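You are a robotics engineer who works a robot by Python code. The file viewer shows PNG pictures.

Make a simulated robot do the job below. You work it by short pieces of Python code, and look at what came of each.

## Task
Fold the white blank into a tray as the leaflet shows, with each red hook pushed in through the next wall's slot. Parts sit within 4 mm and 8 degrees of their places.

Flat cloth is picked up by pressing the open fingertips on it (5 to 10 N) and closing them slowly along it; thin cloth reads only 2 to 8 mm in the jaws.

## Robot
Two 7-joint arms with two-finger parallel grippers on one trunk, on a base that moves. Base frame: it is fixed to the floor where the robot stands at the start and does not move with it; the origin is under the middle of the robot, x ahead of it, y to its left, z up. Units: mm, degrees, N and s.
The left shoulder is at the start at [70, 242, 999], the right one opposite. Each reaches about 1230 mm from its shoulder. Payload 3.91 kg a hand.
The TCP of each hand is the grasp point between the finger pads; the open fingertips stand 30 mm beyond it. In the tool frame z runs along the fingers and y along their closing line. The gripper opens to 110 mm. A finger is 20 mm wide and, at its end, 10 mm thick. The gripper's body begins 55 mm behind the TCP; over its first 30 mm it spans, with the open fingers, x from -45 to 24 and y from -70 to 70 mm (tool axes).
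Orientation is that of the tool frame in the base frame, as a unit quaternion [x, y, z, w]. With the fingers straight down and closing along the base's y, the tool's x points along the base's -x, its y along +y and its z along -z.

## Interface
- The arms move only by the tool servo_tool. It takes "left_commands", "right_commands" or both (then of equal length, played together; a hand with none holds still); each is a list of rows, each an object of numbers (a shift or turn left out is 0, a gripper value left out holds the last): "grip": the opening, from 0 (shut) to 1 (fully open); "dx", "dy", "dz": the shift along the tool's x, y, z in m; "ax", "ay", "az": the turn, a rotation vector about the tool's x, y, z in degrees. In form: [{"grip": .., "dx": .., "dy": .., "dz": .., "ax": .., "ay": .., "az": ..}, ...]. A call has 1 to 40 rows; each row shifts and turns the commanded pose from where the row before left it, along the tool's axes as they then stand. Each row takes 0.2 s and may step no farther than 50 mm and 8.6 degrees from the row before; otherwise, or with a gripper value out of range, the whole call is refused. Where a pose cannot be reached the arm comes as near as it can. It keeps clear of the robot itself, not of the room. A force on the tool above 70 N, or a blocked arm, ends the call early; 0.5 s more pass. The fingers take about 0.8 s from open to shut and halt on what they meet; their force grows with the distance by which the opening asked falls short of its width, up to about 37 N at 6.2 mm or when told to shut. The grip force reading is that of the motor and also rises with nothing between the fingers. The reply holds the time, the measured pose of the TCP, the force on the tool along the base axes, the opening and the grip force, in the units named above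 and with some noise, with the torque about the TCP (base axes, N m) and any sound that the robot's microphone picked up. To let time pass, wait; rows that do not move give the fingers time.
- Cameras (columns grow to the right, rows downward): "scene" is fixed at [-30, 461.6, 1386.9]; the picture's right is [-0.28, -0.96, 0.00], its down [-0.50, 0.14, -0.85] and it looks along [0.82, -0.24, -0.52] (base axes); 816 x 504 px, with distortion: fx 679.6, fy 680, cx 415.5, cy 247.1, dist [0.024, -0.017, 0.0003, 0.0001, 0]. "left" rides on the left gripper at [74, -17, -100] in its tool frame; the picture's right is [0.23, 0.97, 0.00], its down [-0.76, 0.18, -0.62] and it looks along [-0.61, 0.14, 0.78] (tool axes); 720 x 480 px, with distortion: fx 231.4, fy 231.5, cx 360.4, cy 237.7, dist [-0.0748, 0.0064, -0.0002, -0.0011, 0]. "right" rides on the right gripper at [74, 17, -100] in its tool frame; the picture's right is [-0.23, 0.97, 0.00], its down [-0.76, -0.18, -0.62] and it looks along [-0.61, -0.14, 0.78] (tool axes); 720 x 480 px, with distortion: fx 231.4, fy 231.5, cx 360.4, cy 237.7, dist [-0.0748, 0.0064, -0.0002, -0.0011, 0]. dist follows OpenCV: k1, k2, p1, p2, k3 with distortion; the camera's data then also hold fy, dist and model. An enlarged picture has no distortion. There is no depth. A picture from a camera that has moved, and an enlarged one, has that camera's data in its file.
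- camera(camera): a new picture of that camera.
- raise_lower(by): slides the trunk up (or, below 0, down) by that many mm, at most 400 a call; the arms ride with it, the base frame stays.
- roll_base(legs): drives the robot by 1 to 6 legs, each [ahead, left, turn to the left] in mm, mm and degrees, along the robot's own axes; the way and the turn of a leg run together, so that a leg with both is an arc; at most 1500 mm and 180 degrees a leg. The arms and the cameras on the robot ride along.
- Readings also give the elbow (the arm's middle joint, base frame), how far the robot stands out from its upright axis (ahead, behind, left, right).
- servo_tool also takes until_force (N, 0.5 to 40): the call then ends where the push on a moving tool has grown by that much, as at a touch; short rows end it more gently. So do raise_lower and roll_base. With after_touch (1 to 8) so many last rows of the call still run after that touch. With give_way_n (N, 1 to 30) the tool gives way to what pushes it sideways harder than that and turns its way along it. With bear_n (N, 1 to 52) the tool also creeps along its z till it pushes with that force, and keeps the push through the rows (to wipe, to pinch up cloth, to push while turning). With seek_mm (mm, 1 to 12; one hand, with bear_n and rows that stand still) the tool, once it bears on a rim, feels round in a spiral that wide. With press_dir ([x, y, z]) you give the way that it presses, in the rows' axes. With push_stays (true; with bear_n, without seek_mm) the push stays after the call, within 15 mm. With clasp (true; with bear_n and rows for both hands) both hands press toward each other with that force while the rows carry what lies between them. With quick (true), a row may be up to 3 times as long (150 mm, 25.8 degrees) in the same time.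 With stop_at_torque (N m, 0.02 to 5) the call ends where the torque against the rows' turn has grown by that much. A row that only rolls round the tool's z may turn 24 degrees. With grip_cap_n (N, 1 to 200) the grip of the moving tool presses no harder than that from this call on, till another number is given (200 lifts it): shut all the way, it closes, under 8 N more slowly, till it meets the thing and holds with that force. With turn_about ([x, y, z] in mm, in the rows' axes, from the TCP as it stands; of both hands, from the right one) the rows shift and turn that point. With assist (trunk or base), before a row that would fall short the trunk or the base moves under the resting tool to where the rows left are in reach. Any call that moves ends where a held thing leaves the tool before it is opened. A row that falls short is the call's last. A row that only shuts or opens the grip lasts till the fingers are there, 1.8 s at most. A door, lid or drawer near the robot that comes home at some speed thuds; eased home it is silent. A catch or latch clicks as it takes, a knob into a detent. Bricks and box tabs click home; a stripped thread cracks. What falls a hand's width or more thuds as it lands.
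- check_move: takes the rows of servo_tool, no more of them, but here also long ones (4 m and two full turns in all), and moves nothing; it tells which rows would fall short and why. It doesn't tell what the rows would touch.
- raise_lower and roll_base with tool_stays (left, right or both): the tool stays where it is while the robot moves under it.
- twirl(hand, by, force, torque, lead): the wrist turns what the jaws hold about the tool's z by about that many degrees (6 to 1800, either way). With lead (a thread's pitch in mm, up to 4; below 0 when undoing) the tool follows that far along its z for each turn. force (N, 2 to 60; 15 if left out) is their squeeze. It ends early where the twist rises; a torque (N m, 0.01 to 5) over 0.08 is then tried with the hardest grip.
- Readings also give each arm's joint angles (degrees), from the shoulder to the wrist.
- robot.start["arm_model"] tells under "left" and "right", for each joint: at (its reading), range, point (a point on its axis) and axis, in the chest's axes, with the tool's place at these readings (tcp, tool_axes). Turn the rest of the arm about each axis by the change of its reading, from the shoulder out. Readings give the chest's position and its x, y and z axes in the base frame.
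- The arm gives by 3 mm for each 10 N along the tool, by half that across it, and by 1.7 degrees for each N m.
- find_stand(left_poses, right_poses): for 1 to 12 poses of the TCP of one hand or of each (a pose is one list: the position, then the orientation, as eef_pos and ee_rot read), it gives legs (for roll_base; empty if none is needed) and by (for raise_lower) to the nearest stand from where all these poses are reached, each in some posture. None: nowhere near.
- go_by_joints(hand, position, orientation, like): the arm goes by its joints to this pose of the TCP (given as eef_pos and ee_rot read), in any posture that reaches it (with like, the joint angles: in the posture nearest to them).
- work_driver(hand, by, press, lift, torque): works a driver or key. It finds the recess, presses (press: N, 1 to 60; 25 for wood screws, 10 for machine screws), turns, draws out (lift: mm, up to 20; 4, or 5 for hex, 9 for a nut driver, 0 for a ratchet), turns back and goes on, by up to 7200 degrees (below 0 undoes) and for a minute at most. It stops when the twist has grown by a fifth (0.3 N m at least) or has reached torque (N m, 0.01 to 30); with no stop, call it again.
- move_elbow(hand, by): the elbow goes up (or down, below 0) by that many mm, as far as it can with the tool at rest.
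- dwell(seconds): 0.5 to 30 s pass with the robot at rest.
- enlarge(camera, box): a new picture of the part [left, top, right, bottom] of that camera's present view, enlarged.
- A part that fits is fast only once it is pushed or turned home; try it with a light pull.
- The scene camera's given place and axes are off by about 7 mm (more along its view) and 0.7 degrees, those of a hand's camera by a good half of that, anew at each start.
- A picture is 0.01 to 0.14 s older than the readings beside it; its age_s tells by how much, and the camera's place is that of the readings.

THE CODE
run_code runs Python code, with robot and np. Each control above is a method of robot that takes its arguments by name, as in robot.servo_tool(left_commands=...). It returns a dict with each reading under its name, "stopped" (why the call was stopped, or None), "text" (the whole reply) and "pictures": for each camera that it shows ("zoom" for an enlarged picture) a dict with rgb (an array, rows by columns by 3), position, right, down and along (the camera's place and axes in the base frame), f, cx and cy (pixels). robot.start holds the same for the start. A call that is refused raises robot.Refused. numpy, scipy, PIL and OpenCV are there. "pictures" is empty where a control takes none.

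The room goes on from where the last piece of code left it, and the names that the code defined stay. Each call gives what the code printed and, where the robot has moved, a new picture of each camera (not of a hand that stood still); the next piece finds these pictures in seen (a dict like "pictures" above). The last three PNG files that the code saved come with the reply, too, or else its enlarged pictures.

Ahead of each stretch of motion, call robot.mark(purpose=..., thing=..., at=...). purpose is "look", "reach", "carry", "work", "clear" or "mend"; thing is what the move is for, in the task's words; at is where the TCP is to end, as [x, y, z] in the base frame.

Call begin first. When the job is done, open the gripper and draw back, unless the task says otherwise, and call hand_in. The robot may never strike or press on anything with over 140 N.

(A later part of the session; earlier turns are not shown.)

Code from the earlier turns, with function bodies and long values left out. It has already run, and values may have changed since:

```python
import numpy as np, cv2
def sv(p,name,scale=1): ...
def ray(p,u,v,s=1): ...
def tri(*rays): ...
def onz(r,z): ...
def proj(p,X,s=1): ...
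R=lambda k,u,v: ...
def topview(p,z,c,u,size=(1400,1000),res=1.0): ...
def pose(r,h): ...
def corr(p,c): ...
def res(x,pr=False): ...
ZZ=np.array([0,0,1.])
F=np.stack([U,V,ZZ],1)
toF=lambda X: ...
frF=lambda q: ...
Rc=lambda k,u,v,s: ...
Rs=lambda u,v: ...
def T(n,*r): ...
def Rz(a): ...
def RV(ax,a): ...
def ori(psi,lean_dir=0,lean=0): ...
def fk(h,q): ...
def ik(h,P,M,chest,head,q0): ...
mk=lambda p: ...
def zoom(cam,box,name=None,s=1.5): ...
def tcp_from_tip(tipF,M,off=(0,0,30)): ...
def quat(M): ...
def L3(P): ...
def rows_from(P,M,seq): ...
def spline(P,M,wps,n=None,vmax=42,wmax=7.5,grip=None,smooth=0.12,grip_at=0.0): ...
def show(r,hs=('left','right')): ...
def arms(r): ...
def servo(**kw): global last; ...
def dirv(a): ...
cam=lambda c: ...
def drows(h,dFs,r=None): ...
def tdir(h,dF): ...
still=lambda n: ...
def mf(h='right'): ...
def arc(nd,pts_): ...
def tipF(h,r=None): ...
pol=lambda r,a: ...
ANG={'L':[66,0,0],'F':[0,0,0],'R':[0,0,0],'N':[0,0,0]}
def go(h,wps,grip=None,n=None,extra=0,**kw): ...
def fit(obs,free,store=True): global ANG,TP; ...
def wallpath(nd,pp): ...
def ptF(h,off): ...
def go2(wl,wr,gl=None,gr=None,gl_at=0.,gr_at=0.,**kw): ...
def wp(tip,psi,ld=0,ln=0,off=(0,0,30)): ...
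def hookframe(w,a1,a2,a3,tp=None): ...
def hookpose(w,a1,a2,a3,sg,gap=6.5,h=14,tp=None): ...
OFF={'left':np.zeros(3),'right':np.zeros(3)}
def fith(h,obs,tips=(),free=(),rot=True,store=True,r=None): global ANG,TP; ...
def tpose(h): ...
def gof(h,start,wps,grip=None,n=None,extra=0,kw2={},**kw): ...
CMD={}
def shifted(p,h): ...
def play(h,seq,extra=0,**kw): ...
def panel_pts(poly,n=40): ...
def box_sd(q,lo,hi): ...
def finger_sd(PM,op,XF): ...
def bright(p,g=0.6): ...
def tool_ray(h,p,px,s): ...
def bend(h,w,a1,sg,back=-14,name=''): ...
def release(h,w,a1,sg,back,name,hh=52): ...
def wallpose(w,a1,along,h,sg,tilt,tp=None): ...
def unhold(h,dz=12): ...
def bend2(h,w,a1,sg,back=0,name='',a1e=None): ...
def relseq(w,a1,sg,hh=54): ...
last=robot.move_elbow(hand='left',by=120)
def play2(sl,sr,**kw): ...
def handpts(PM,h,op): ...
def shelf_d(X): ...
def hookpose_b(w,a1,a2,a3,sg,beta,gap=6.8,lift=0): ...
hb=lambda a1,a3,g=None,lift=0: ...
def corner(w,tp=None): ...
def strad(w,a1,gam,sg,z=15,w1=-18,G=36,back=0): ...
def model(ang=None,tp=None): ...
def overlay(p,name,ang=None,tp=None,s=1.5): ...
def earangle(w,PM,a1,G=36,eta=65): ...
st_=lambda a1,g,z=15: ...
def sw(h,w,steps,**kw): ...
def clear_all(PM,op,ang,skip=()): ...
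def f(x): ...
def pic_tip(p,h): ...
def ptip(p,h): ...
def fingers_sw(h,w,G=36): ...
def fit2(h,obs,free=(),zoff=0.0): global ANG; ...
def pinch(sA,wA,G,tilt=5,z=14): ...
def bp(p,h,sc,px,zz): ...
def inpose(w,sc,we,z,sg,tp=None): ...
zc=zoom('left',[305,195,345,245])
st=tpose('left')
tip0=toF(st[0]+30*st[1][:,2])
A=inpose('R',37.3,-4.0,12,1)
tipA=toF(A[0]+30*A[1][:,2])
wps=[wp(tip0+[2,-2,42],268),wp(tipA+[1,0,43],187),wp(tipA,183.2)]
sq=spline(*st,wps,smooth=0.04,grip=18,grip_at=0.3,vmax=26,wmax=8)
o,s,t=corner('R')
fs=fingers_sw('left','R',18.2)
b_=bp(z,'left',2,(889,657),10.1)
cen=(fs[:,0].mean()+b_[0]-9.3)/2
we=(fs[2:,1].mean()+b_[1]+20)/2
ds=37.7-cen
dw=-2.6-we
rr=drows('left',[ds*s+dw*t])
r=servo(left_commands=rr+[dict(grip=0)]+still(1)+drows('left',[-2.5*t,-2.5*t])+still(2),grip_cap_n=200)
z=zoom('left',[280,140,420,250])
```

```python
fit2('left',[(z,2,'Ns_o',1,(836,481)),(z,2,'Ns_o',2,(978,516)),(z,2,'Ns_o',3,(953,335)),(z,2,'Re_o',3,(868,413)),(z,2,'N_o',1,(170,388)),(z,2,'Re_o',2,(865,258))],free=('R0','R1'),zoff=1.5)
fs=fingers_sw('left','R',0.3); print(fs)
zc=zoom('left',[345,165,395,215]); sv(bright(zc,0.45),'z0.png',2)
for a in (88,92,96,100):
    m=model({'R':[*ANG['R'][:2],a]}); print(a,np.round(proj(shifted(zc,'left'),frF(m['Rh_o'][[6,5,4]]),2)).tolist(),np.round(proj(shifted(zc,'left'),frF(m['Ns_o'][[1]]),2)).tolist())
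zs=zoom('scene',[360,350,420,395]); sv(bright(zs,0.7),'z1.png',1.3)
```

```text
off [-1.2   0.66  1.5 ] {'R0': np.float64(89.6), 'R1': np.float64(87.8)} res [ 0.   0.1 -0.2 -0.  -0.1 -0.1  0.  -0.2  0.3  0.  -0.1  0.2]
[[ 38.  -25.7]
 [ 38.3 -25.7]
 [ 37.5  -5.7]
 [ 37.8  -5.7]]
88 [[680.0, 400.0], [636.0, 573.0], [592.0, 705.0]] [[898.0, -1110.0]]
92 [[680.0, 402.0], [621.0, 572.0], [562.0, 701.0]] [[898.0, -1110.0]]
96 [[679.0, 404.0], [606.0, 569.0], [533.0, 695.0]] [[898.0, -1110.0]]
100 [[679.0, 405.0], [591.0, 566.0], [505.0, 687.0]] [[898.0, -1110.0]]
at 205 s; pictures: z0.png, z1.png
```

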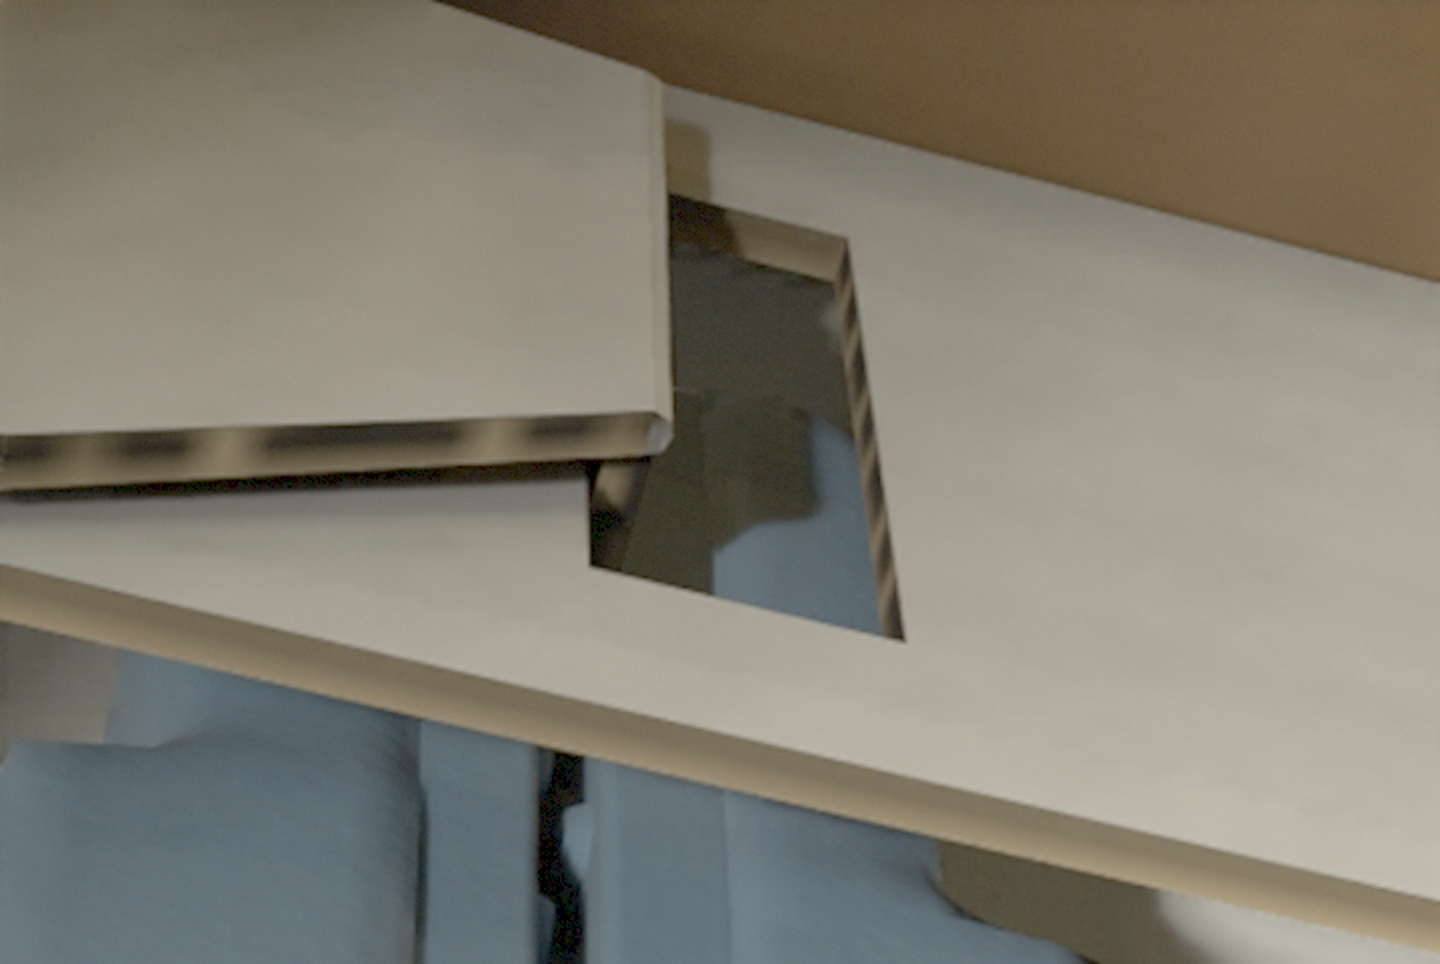

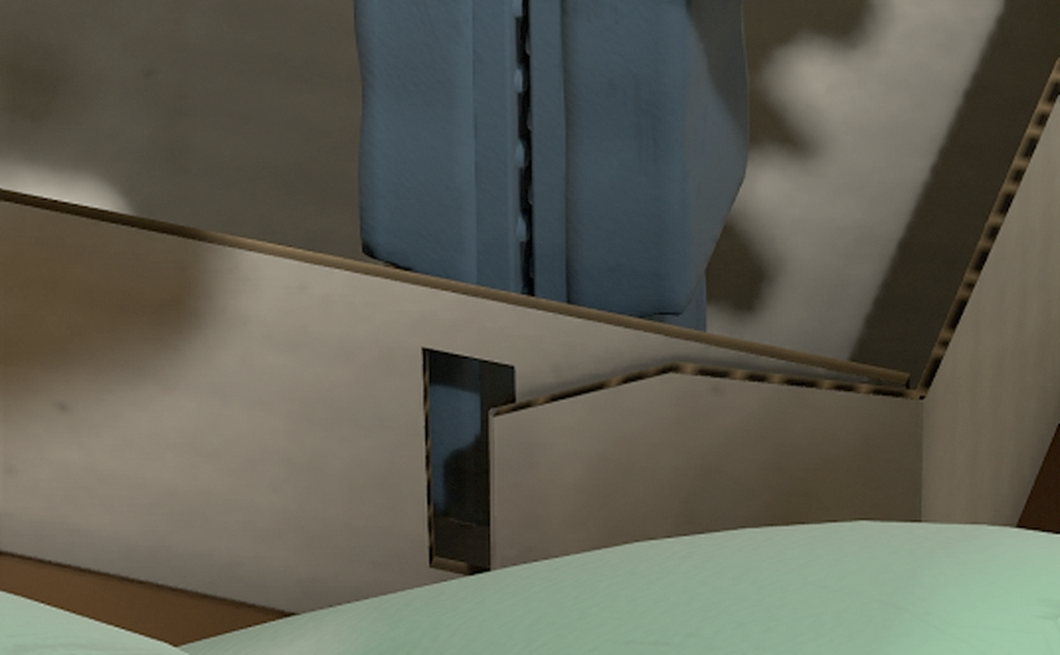

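```python
robot.mark(purpose='work',thing='red hook of the front wall, drawn fully home',at=L3(pose(last,'left')[0]+F@(-4.5*t)))
r=sw('left','R',[(0,-2.5),(0,-2.0),(0,0),(0,0)]); print(mf('left'))
z=zoom('left',[280,140,420,250]); sv(bright(z,0.5),'z1.png',2); zR=z
r=servo(left_commands=[dict(grip=18/110)]+still(1)); show(r,['left'])
OFF['left']=np.array([-1.0,-1.0,1.0]); st=tpose('left'); tip0=toF(st[0]+30*st[1][:,2]); CMD['left']=st
o,s,t=corner('N'); tipG=o+19*s+0.9*t+15*ZZ
wps=[wp(tip0+[2,6,44],183),wp(tipG+[0,0,41],181.6),wp(tipG,181.6)]
sq=spline(*st,wps,smooth=0.05,grip=22,vmax=32)
print([clear_all((P,M),g,ANG) for P,M,g in sq])
robot.mark(purpose='reach',thing='back wall with the near ear, to press it flat and hold the tray',at=L3(wps[-1][0]))
r=play('left',sq,extra=1); show(r); print([l for l in r['text'].split('\n') if 'heard' in l])
z=zoom('left',[290,140,430,250]); sv(bright(z,0.5),'z0.png',2)
```

```text
left tip [-155.76  -69.46   10.1 ] psi 183.0 lean [ 0.62 -0.04] F [-6.98 -2.52  0.2 ] M [-0.09  0.07 -0.01] op 0.3 gf 37.3
right tip [58.59 50.09 18.2 ] psi 181.6 lean [ 0.07 -0.22] F [6.26 2.16 3.6 ] M [-0.06  0.03  0.19] op 0.5 gf 36.5
[]
[-6.17 -3.08 -0.19]
left tip [-154.66  -69.2     9.5 ] psi 183.5 lean [-0. -0.] F [ 0.7  -0.86 -0.1 ] M [-0.03  0.08  0.02] op 18.3 gf 0.0
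[('N', 9.5), ('N', 10.7), ('N', 16.9), ('N', 16.9), ('N', 16.9), ('L', 13.6), ('Ne', 9.8), ('Ne', 8.6), ('Ne', 8.6)]
left tip [-157.11   46.26   13.8 ] psi 181.1 lean [ 0.36 -0.01] F [0.17 0.11 0.6 ] M [-0.03 -0.01  0.01] op 22.4 gf 0.0
right tip [57.51 50.55 19.9 ] psi 181.5 lean [-0. -0.] F [0.89 0.11 3.6 ] M [-0.03 -0.03 -0.01] op 0.5 gf 36.9
[]
at 209 s; pictures: scene, left, z1.png, z0.png
```

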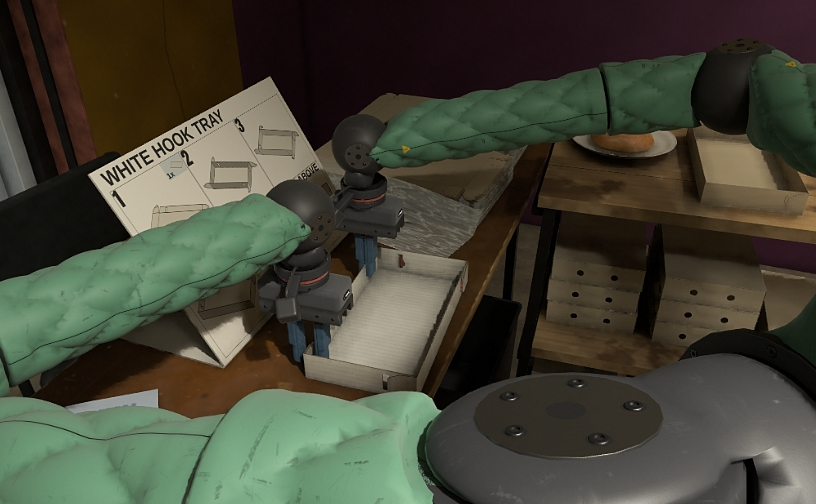

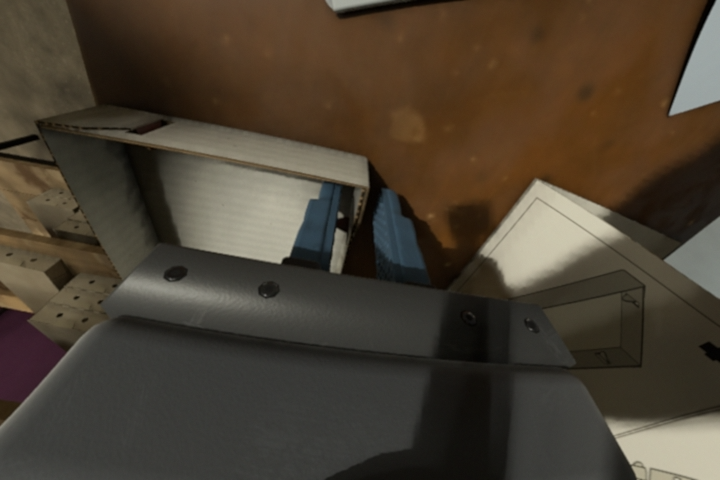

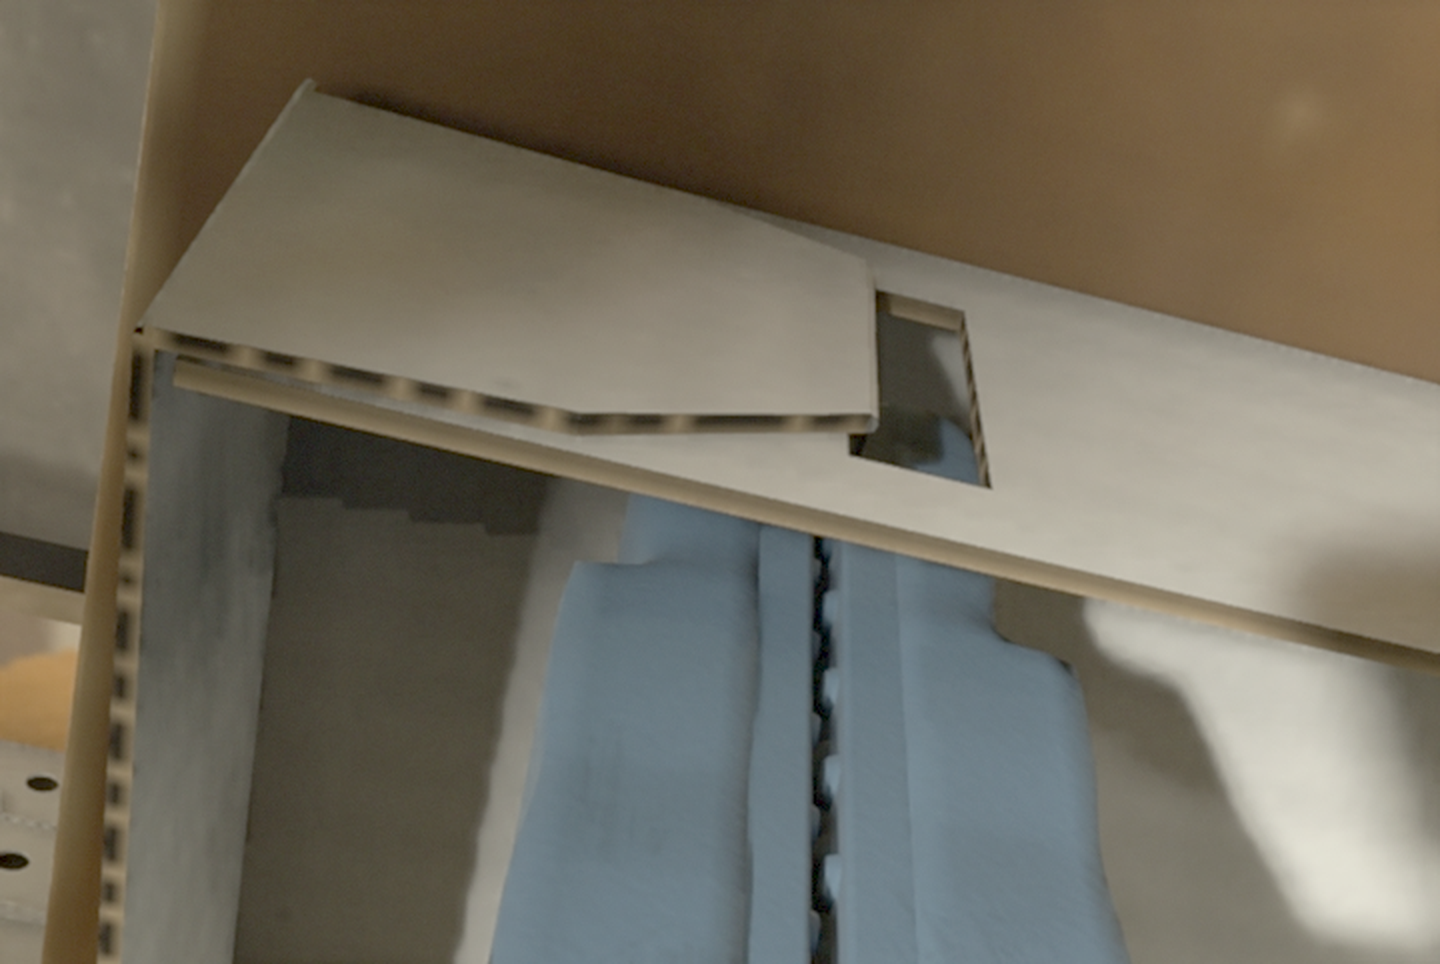

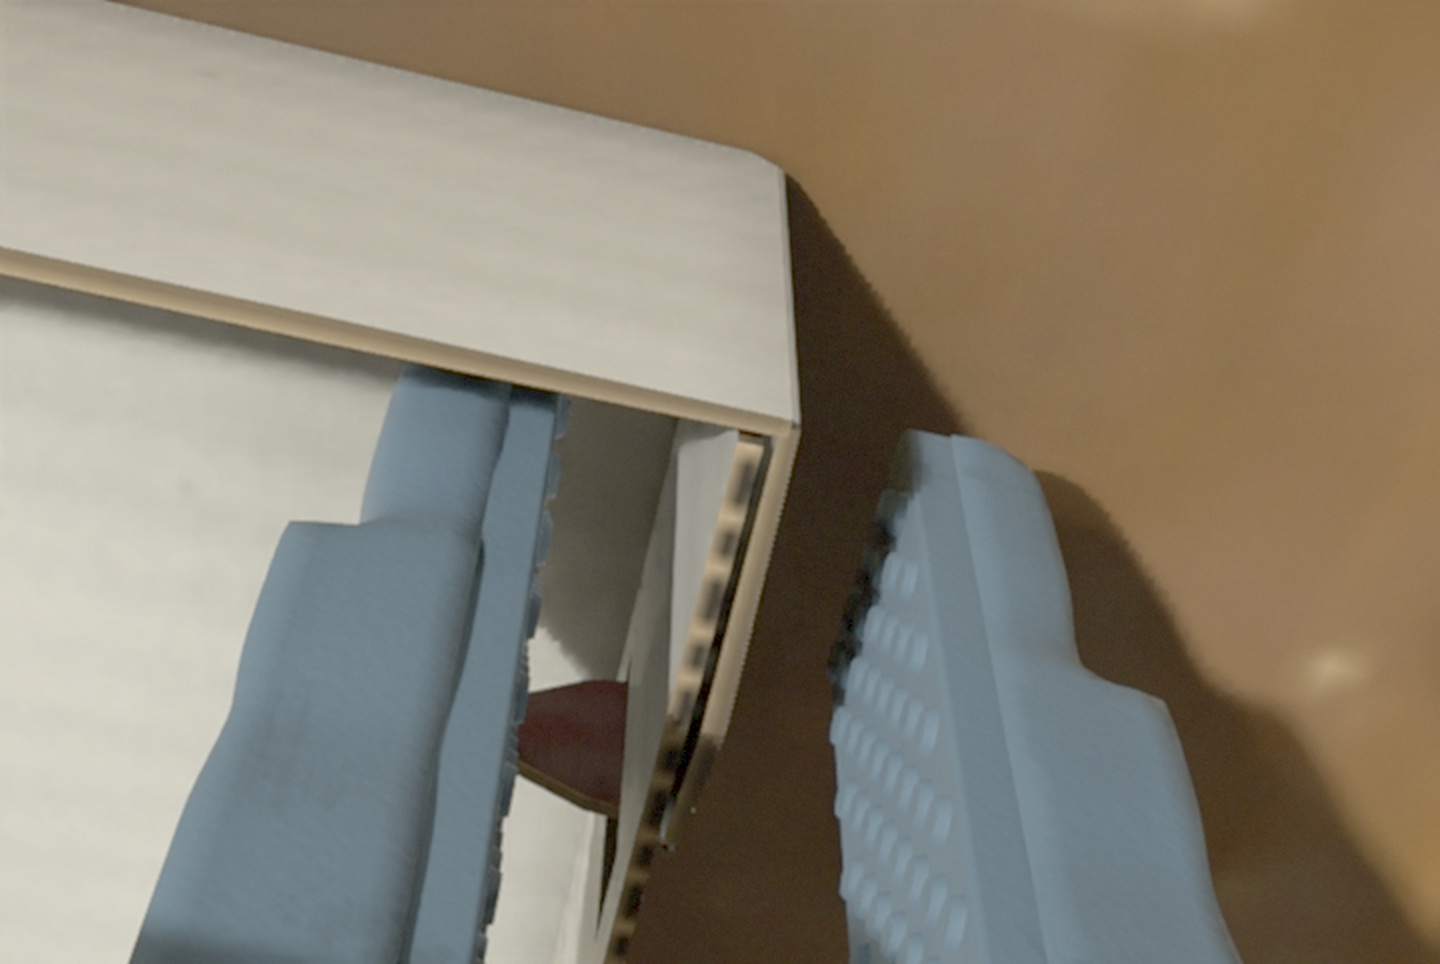

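```python
rr=drows('left',[1.0*t]); rr[0]['grip']=0
r=servo(left_commands=rr+still(3)); show(r); print([l for l in r['text'].split('\n') if 'heard' in l])
ANG['N']=[90,90.3,89]; ANG['R']=[89.6,90.3,91]
OFF['right']=np.array([0.5,0,0.]); st=tpose('right'); CMD['right']=st; o,s,t=corner('L')
print(toF(st[0]+30*st[1][:,2]), toF(wallpose('L',90,95,19,-1,0)[0]))
wps=[inpose('L',23.5,-20,13,-1),inpose('L',23.5,-4,12,-1)]
robot.mark(purpose='reach',thing='red hook of the back wall, from inside, to set it square',at=L3(wps[-1][0]))
sq=[(*st,64)]+spline(*st,wps,n=5,smooth=0.1)
r=play('right',sq,extra=2); show(r); print(mf('right')); fb=mf('right')
z=zoom('right',[295,180,415,260]); sv(bright(z),'z0.png',2)
```

```text
left tip [-157.34   46.76   13.9 ] psi 181.0 lean [0.33 0.1 ] F [1.3  0.39 0.5 ] M [-0.04  0.03 -0.07] op 2.2 gf 37.5
right tip [57.5  50.72 19.9 ] psi 181.4 lean [-0.03  0.11] F [-0.17  0.97  4.  ] M [-0.17 -0.05 -0.03] op 0.5 gf 37.0
[]
[58.   50.72 19.9 ] [56.23 51.24 49.7 ]
left tip [-156.62   47.48   13.5 ] psi 181.1 lean [0.33 0.1 ] F [-0.56  0.11 -0.3 ] M [-0.03 -0.02  0.  ] op 2.2 gf 36.9
right tip [87.2  29.46 10.2 ] psi 181.8 lean [-0.04  0.11] F [-0.33  0.5   0.1 ] M [0.01 0.03 0.  ] op 63.6 gf 0.1
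[0.03 0.32 0.06]
at 212 s; pictures: scene, right, left, z0.png
```

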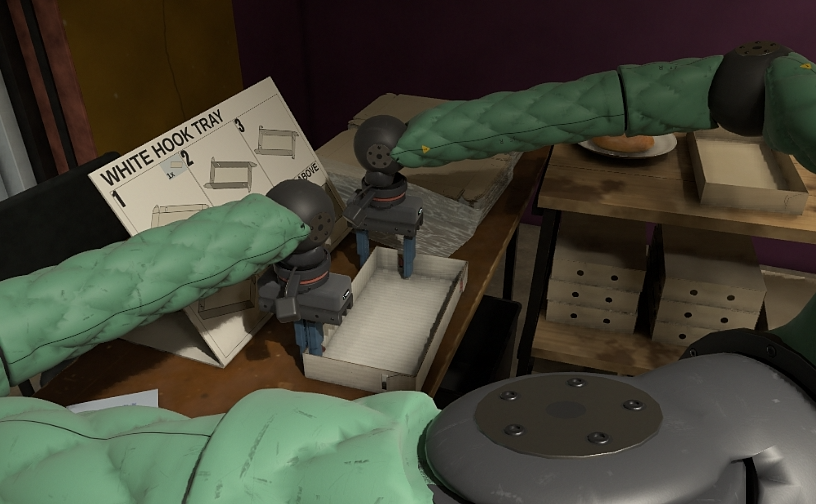

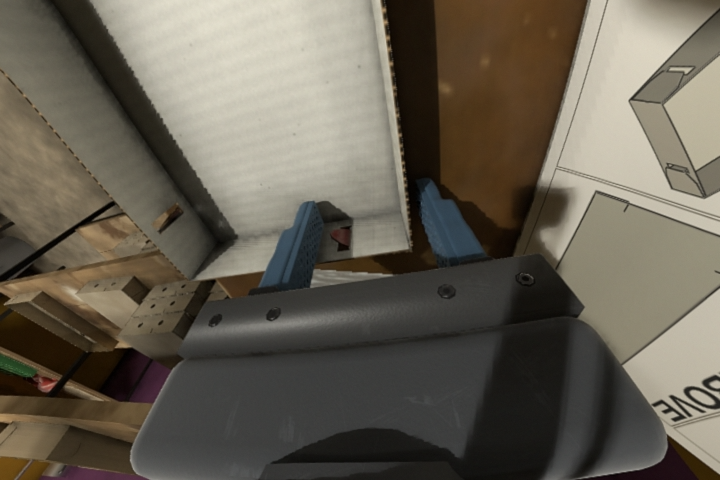

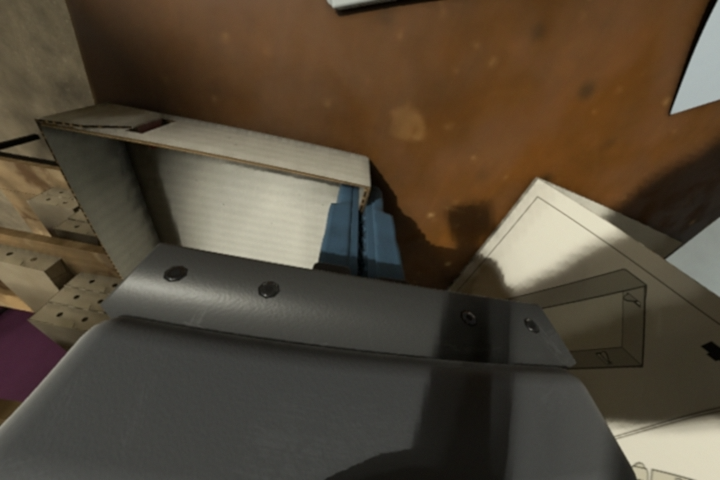

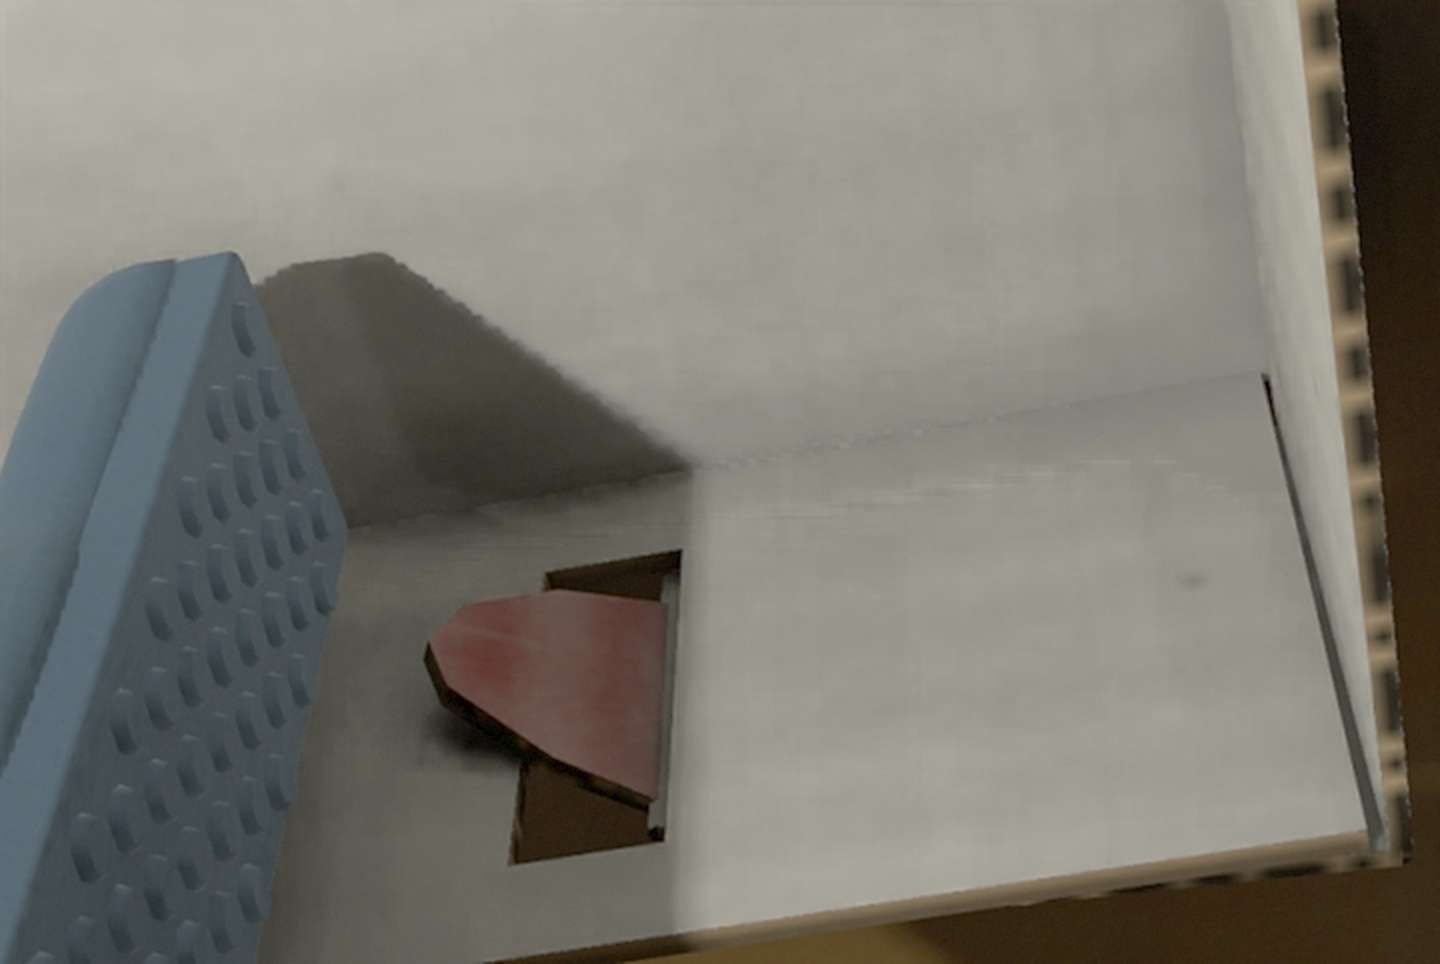

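```python
fit2('right',[(z,2,'F',0,(1261,373)),(z,2,'F',1,(1367,830)),(z,2,'Fs',0,(683,549)),(z,2,'Fs',1,(664,841)),(z,2,'Fs',2,(508,865)),(z,2,'Fs',3,(545,572)),(z,2,'Lh',3,(430,644))],free=('L2',),zoff=0.5)
fs=fingers_sw('right','L',63.6); b_=bp(z,'right',2,(348,528),10.7); print(fs,b_)
cen=(fs[:,0].mean()+b_[0]-32.6)/2; we=(fs[:2,1].mean()+b_[1])/2; print(cen,we)
ds=23.5-cen; dw=-1.0-we
robot.mark(purpose='work',thing='red hook of the back wall, set square inside the slot',at=L3(inpose('L',19,-10,12,-1)[0]))
r=sw('right','L',[(ds,dw*0.7,1),(0,dw*0.3),(0,0),(0,0)]); print(mf('right'))
z=zoom('right',[295,180,415,260]); sv(bright(z),'z1.png',1.5)
r=servo(right_commands=[dict(grip=39.4/110)]+still(2),grip_cap_n=8.5); show(r); print(mf('right'),[l for l in r['text'].split('\n') if 'heard' in l])
z=zoom('right',[295,180,415,260]); sv(bright(z),'z0.png',1.5)
```

```text
off [-1.6  -0.21  0.5 ] {'L2': np.float64(28.2)} res [-0.1 -0.5  0.  -0.4 -0.1  0.3 -0.1  0.   0.   0.1  0.   0.4  0.3  0.1]
[[ 54.7  -6. ]
 [ -8.9  -6.1]
 [ 54.7 -26. ]
 [ -8.9 -26.1]] [55.  -7.5]
22.650000000000002 -6.775
left tip [-156.01   47.39   13.5 ] psi 181.1 lean [0.22 0.07] F [ 1.58 -0.02 -0.1 ] M [0.02 0.01 0.04] op 2.2 gf 37.3
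right tip [91.54 28.86 10.7 ] psi 181.7 lean [0.15 0.29] F [-2.55  0.93  0.3 ] M [-0.01 -0.01 -0.1 ] op 63.5 gf 0.1
[]
[-2.2   0.48 -0.23]
left tip [-155.98   46.19   14.  ] psi 181.3 lean [0.11 0.03] F [ 3.61 -1.07  0.8 ] M [-0.01 -0.06  0.11] op 2.2 gf 36.8
right tip [92.88 28.34 12.  ] psi 181.5 lean [-0.07 -0.14] F [-3.66  0.79  0.3 ] M [-0.    0.07 -0.22] op 50.7 gf 8.8
[-2.95  0.46 -0.09] []
at 215 s; pictures: scene, right, z1.png, z0.png
```

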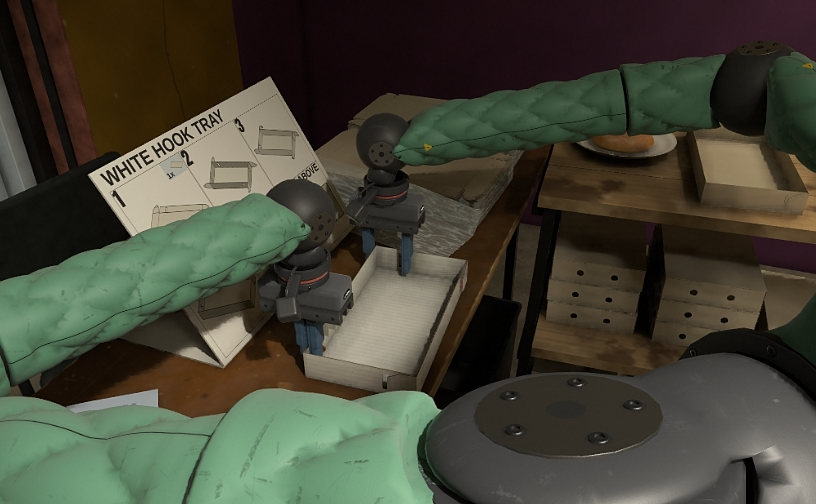

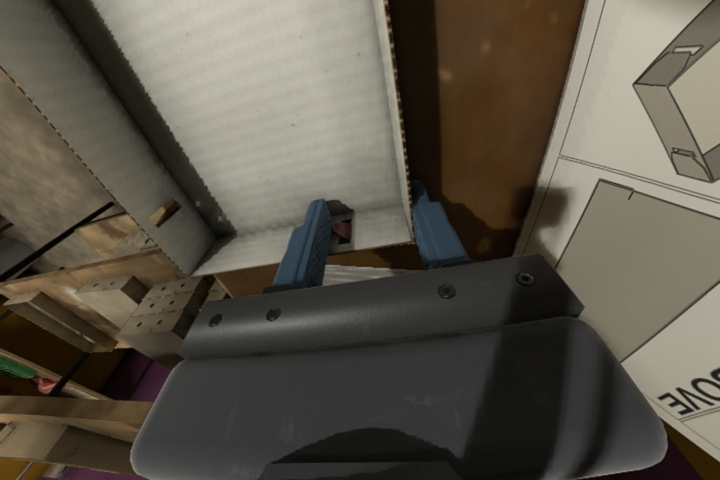

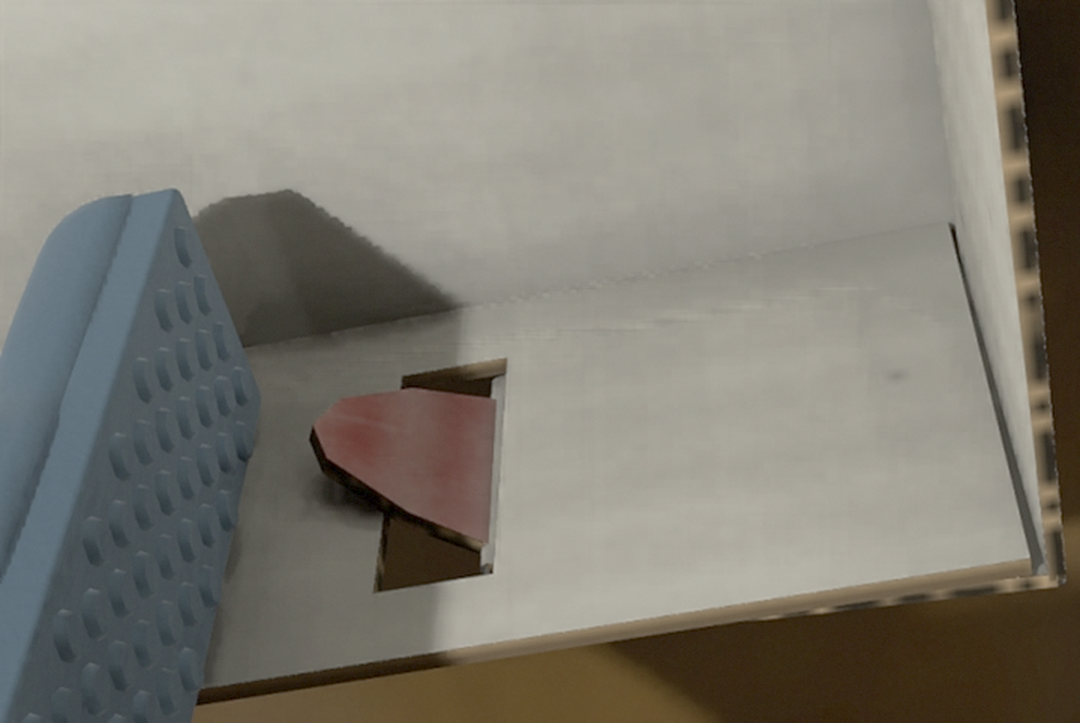

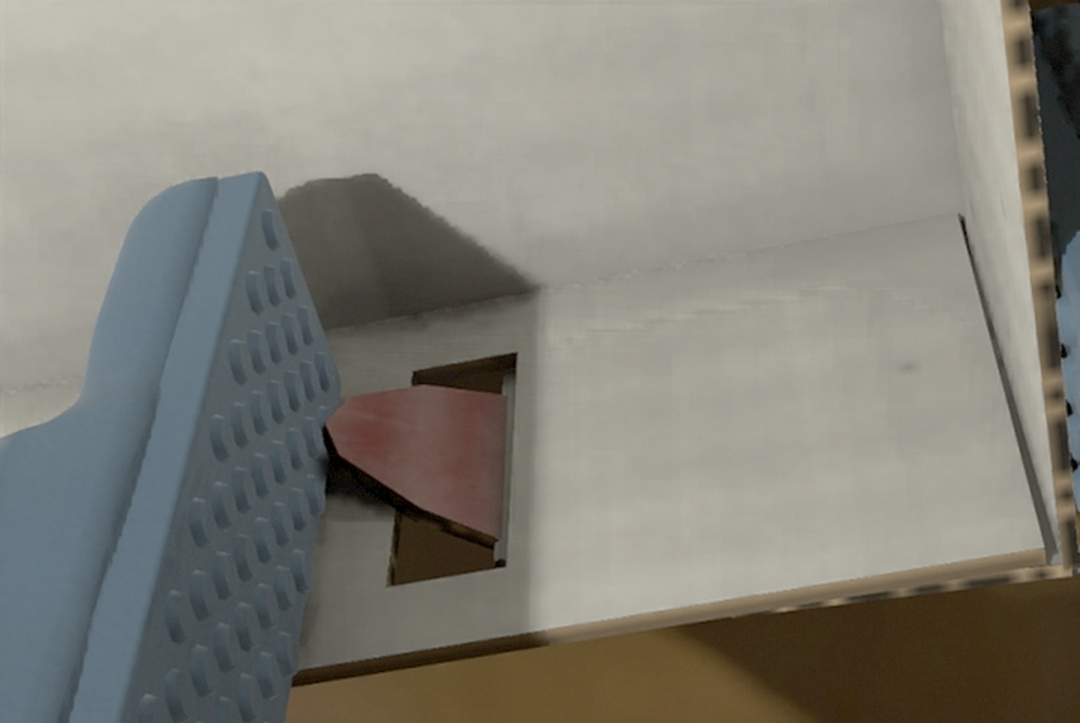

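```python
r=sw('right','L',[(0,-2.5),(-0.3,-2.5),(-0.7,-2),(-1,-1.5),(0,0),(0,0)]); print(mf('right'))
z=zoom('right',[295,180,415,260]); sv(bright(z),'z0.png',1.5)
```

```text
left tip [-158.17   47.58   15.9 ] psi 181.3 lean [ 0.25 -0.04] F [-7.57  0.33  1.  ] M [ 0.01 -0.04  0.04] op 2.2 gf 36.6
right tip [87.04 28.93 10.8 ] psi 181.6 lean [-0.36  0.  ] F [ 5.94 -0.95  0.4 ] M [-0.11 -0.11 -0.07] op 49.7 gf 6.0
[]
[ 7.15 -0.55 -0.03]
at 217 s; pictures: scene, right, z0.png
```

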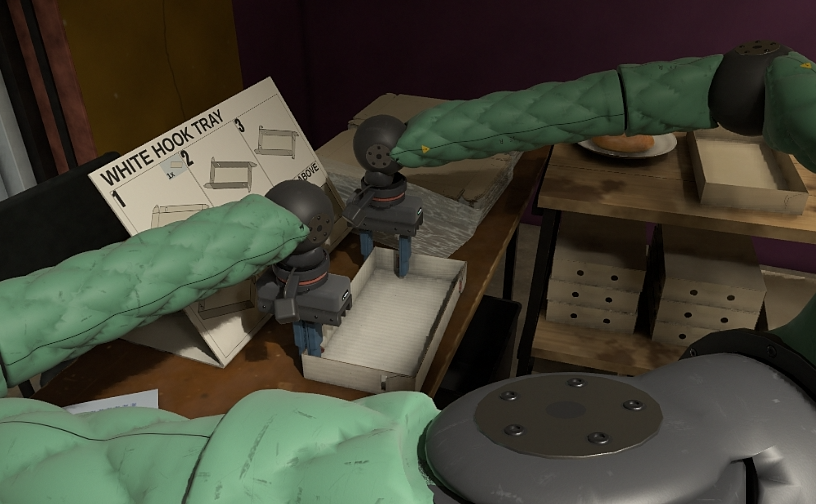

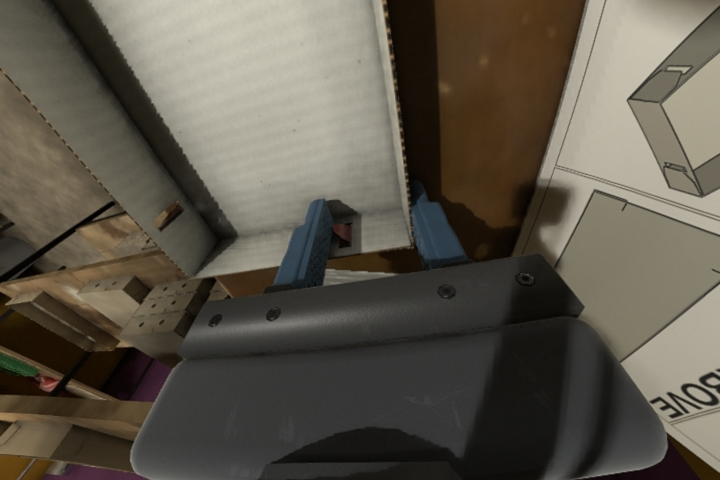

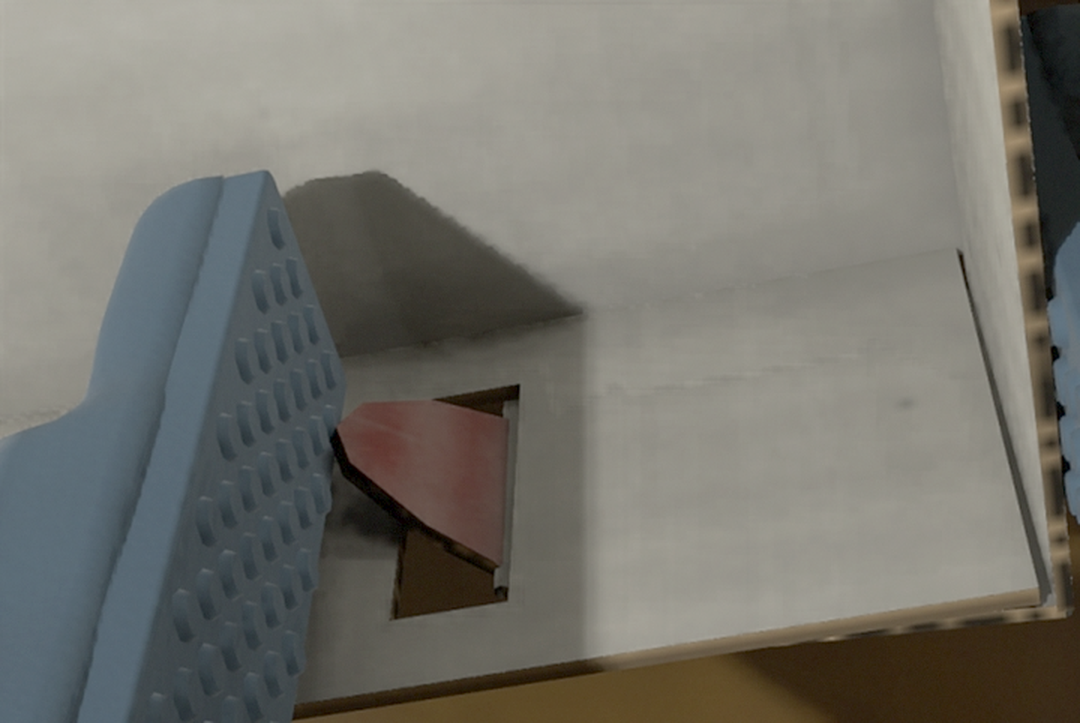

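```python
rr=[dict(grip=39.3/110)]+drows('right',[-0.5*s-2*t,-0.8*s-2*t,-1.2*s-2*t])+still(3)
r=servo(right_commands=rr,grip_cap_n=13); show(r); print(mf('right'),[l for l in r['text'].split('\n') if 'heard' in l])
z=zoom('right',[295,180,415,260]); sv(bright(z),'z0.png',1.5)
```

```text
STOP: stopped in row 6 (right hand): the held thing left the tool; the commanded pose is now the measured one
left tip [-156.4    46.89   14.8 ] psi 181.1 lean [0.22 0.07] F [ 0.23 -1.05 -0.8 ] M [ 0.01  0.03 -0.01] op 2.2 gf 36.8
right tip [77.77 32.59  9.1 ] psi 181.5 lean [-0. -0.] F [-0.03  0.22 -0.3 ] M [-0.05 -0.01 -0.01] op 39.3 gf 0.0
[0.12 0.39 0.11] []
at 218 s; pictures: scene, right, z0.png
```

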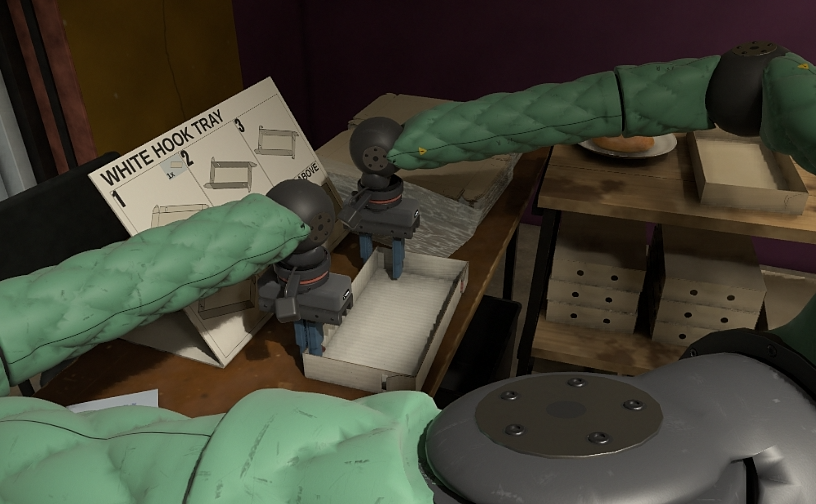

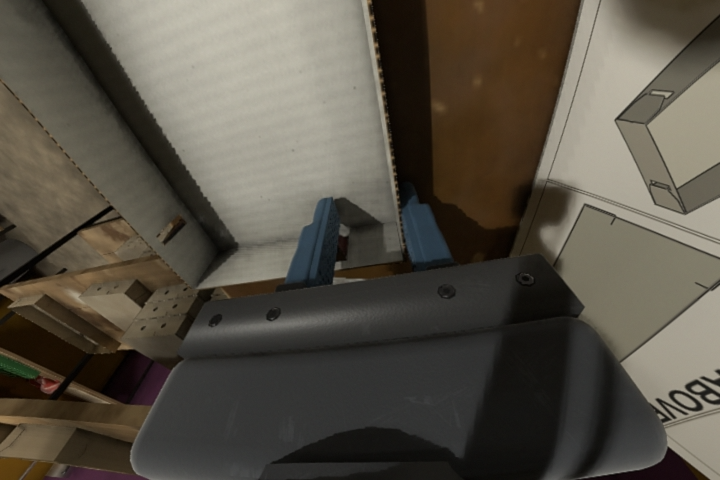

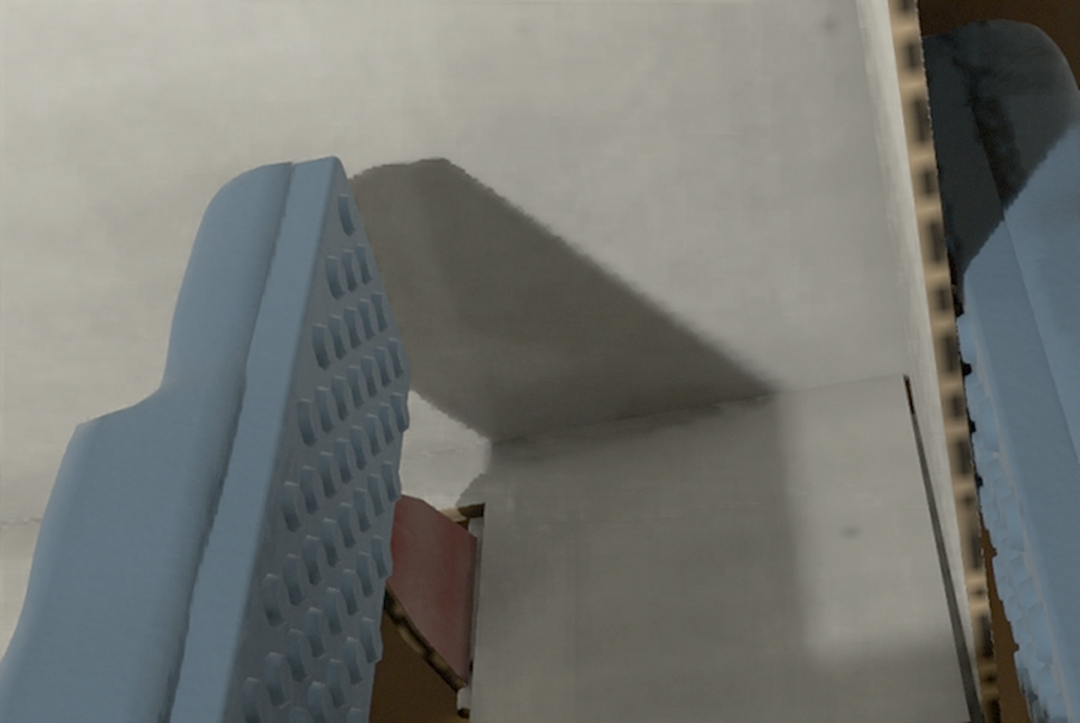

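```python
fit2('right',[(z,1.5,'F',0,(903,375)),(z,1.5,'Fs',0,(485,503)),(z,1.5,'Fs',1,(470,717))],zoff=1)
fs=fingers_sw('right','L',39.3); b_=bp(z,'right',1.5,(409,378),10.1); print(fs,b_)
cen=(fs[:,0].mean()+b_[0]-20.4)/2; we=(fs[:2,1].mean()+b_[1])/2+1.3; print(cen,we)
robot.mark(purpose='mend',thing='red hook of the back wall, set square inside the slot',at=L3(inpose('L',19,-6,12,-1)[0]))
rr=[dict(grip=60/110)]+drows('right',[(22.5-cen)*s+2*ZZ,(-2.5-we)*t*0.6,(-2.5-we)*t*0.4])+still(2)
r=servo(right_commands=rr); show(r,['right']); print(mf('right'))
z=zoom('right',[295,180,415,260]); sv(bright(z),'z0.png',2)
```

```text
off [-1.93  1.76  1.  ] {} res [-0.3 -0.6  0.2  0.3  0.2  0.4]
[[ 37.2 -15.8]
 [ -2.1 -15.5]
 [ 37.1 -35.8]
 [ -2.2 -35.5]] [ 39.1 -15.1]
18.1 -14.075
right tip [89.53 28.86 12.4 ] psi 181.5 lean [-0.03  0.11] F [0.61 0.17 0.3 ] M [-0.01 -0.03  0.  ] op 60.4 gf 0.1
[ 0.03  0.09 -0.21]
at 220 s; pictures: scene, right, z0.png
```

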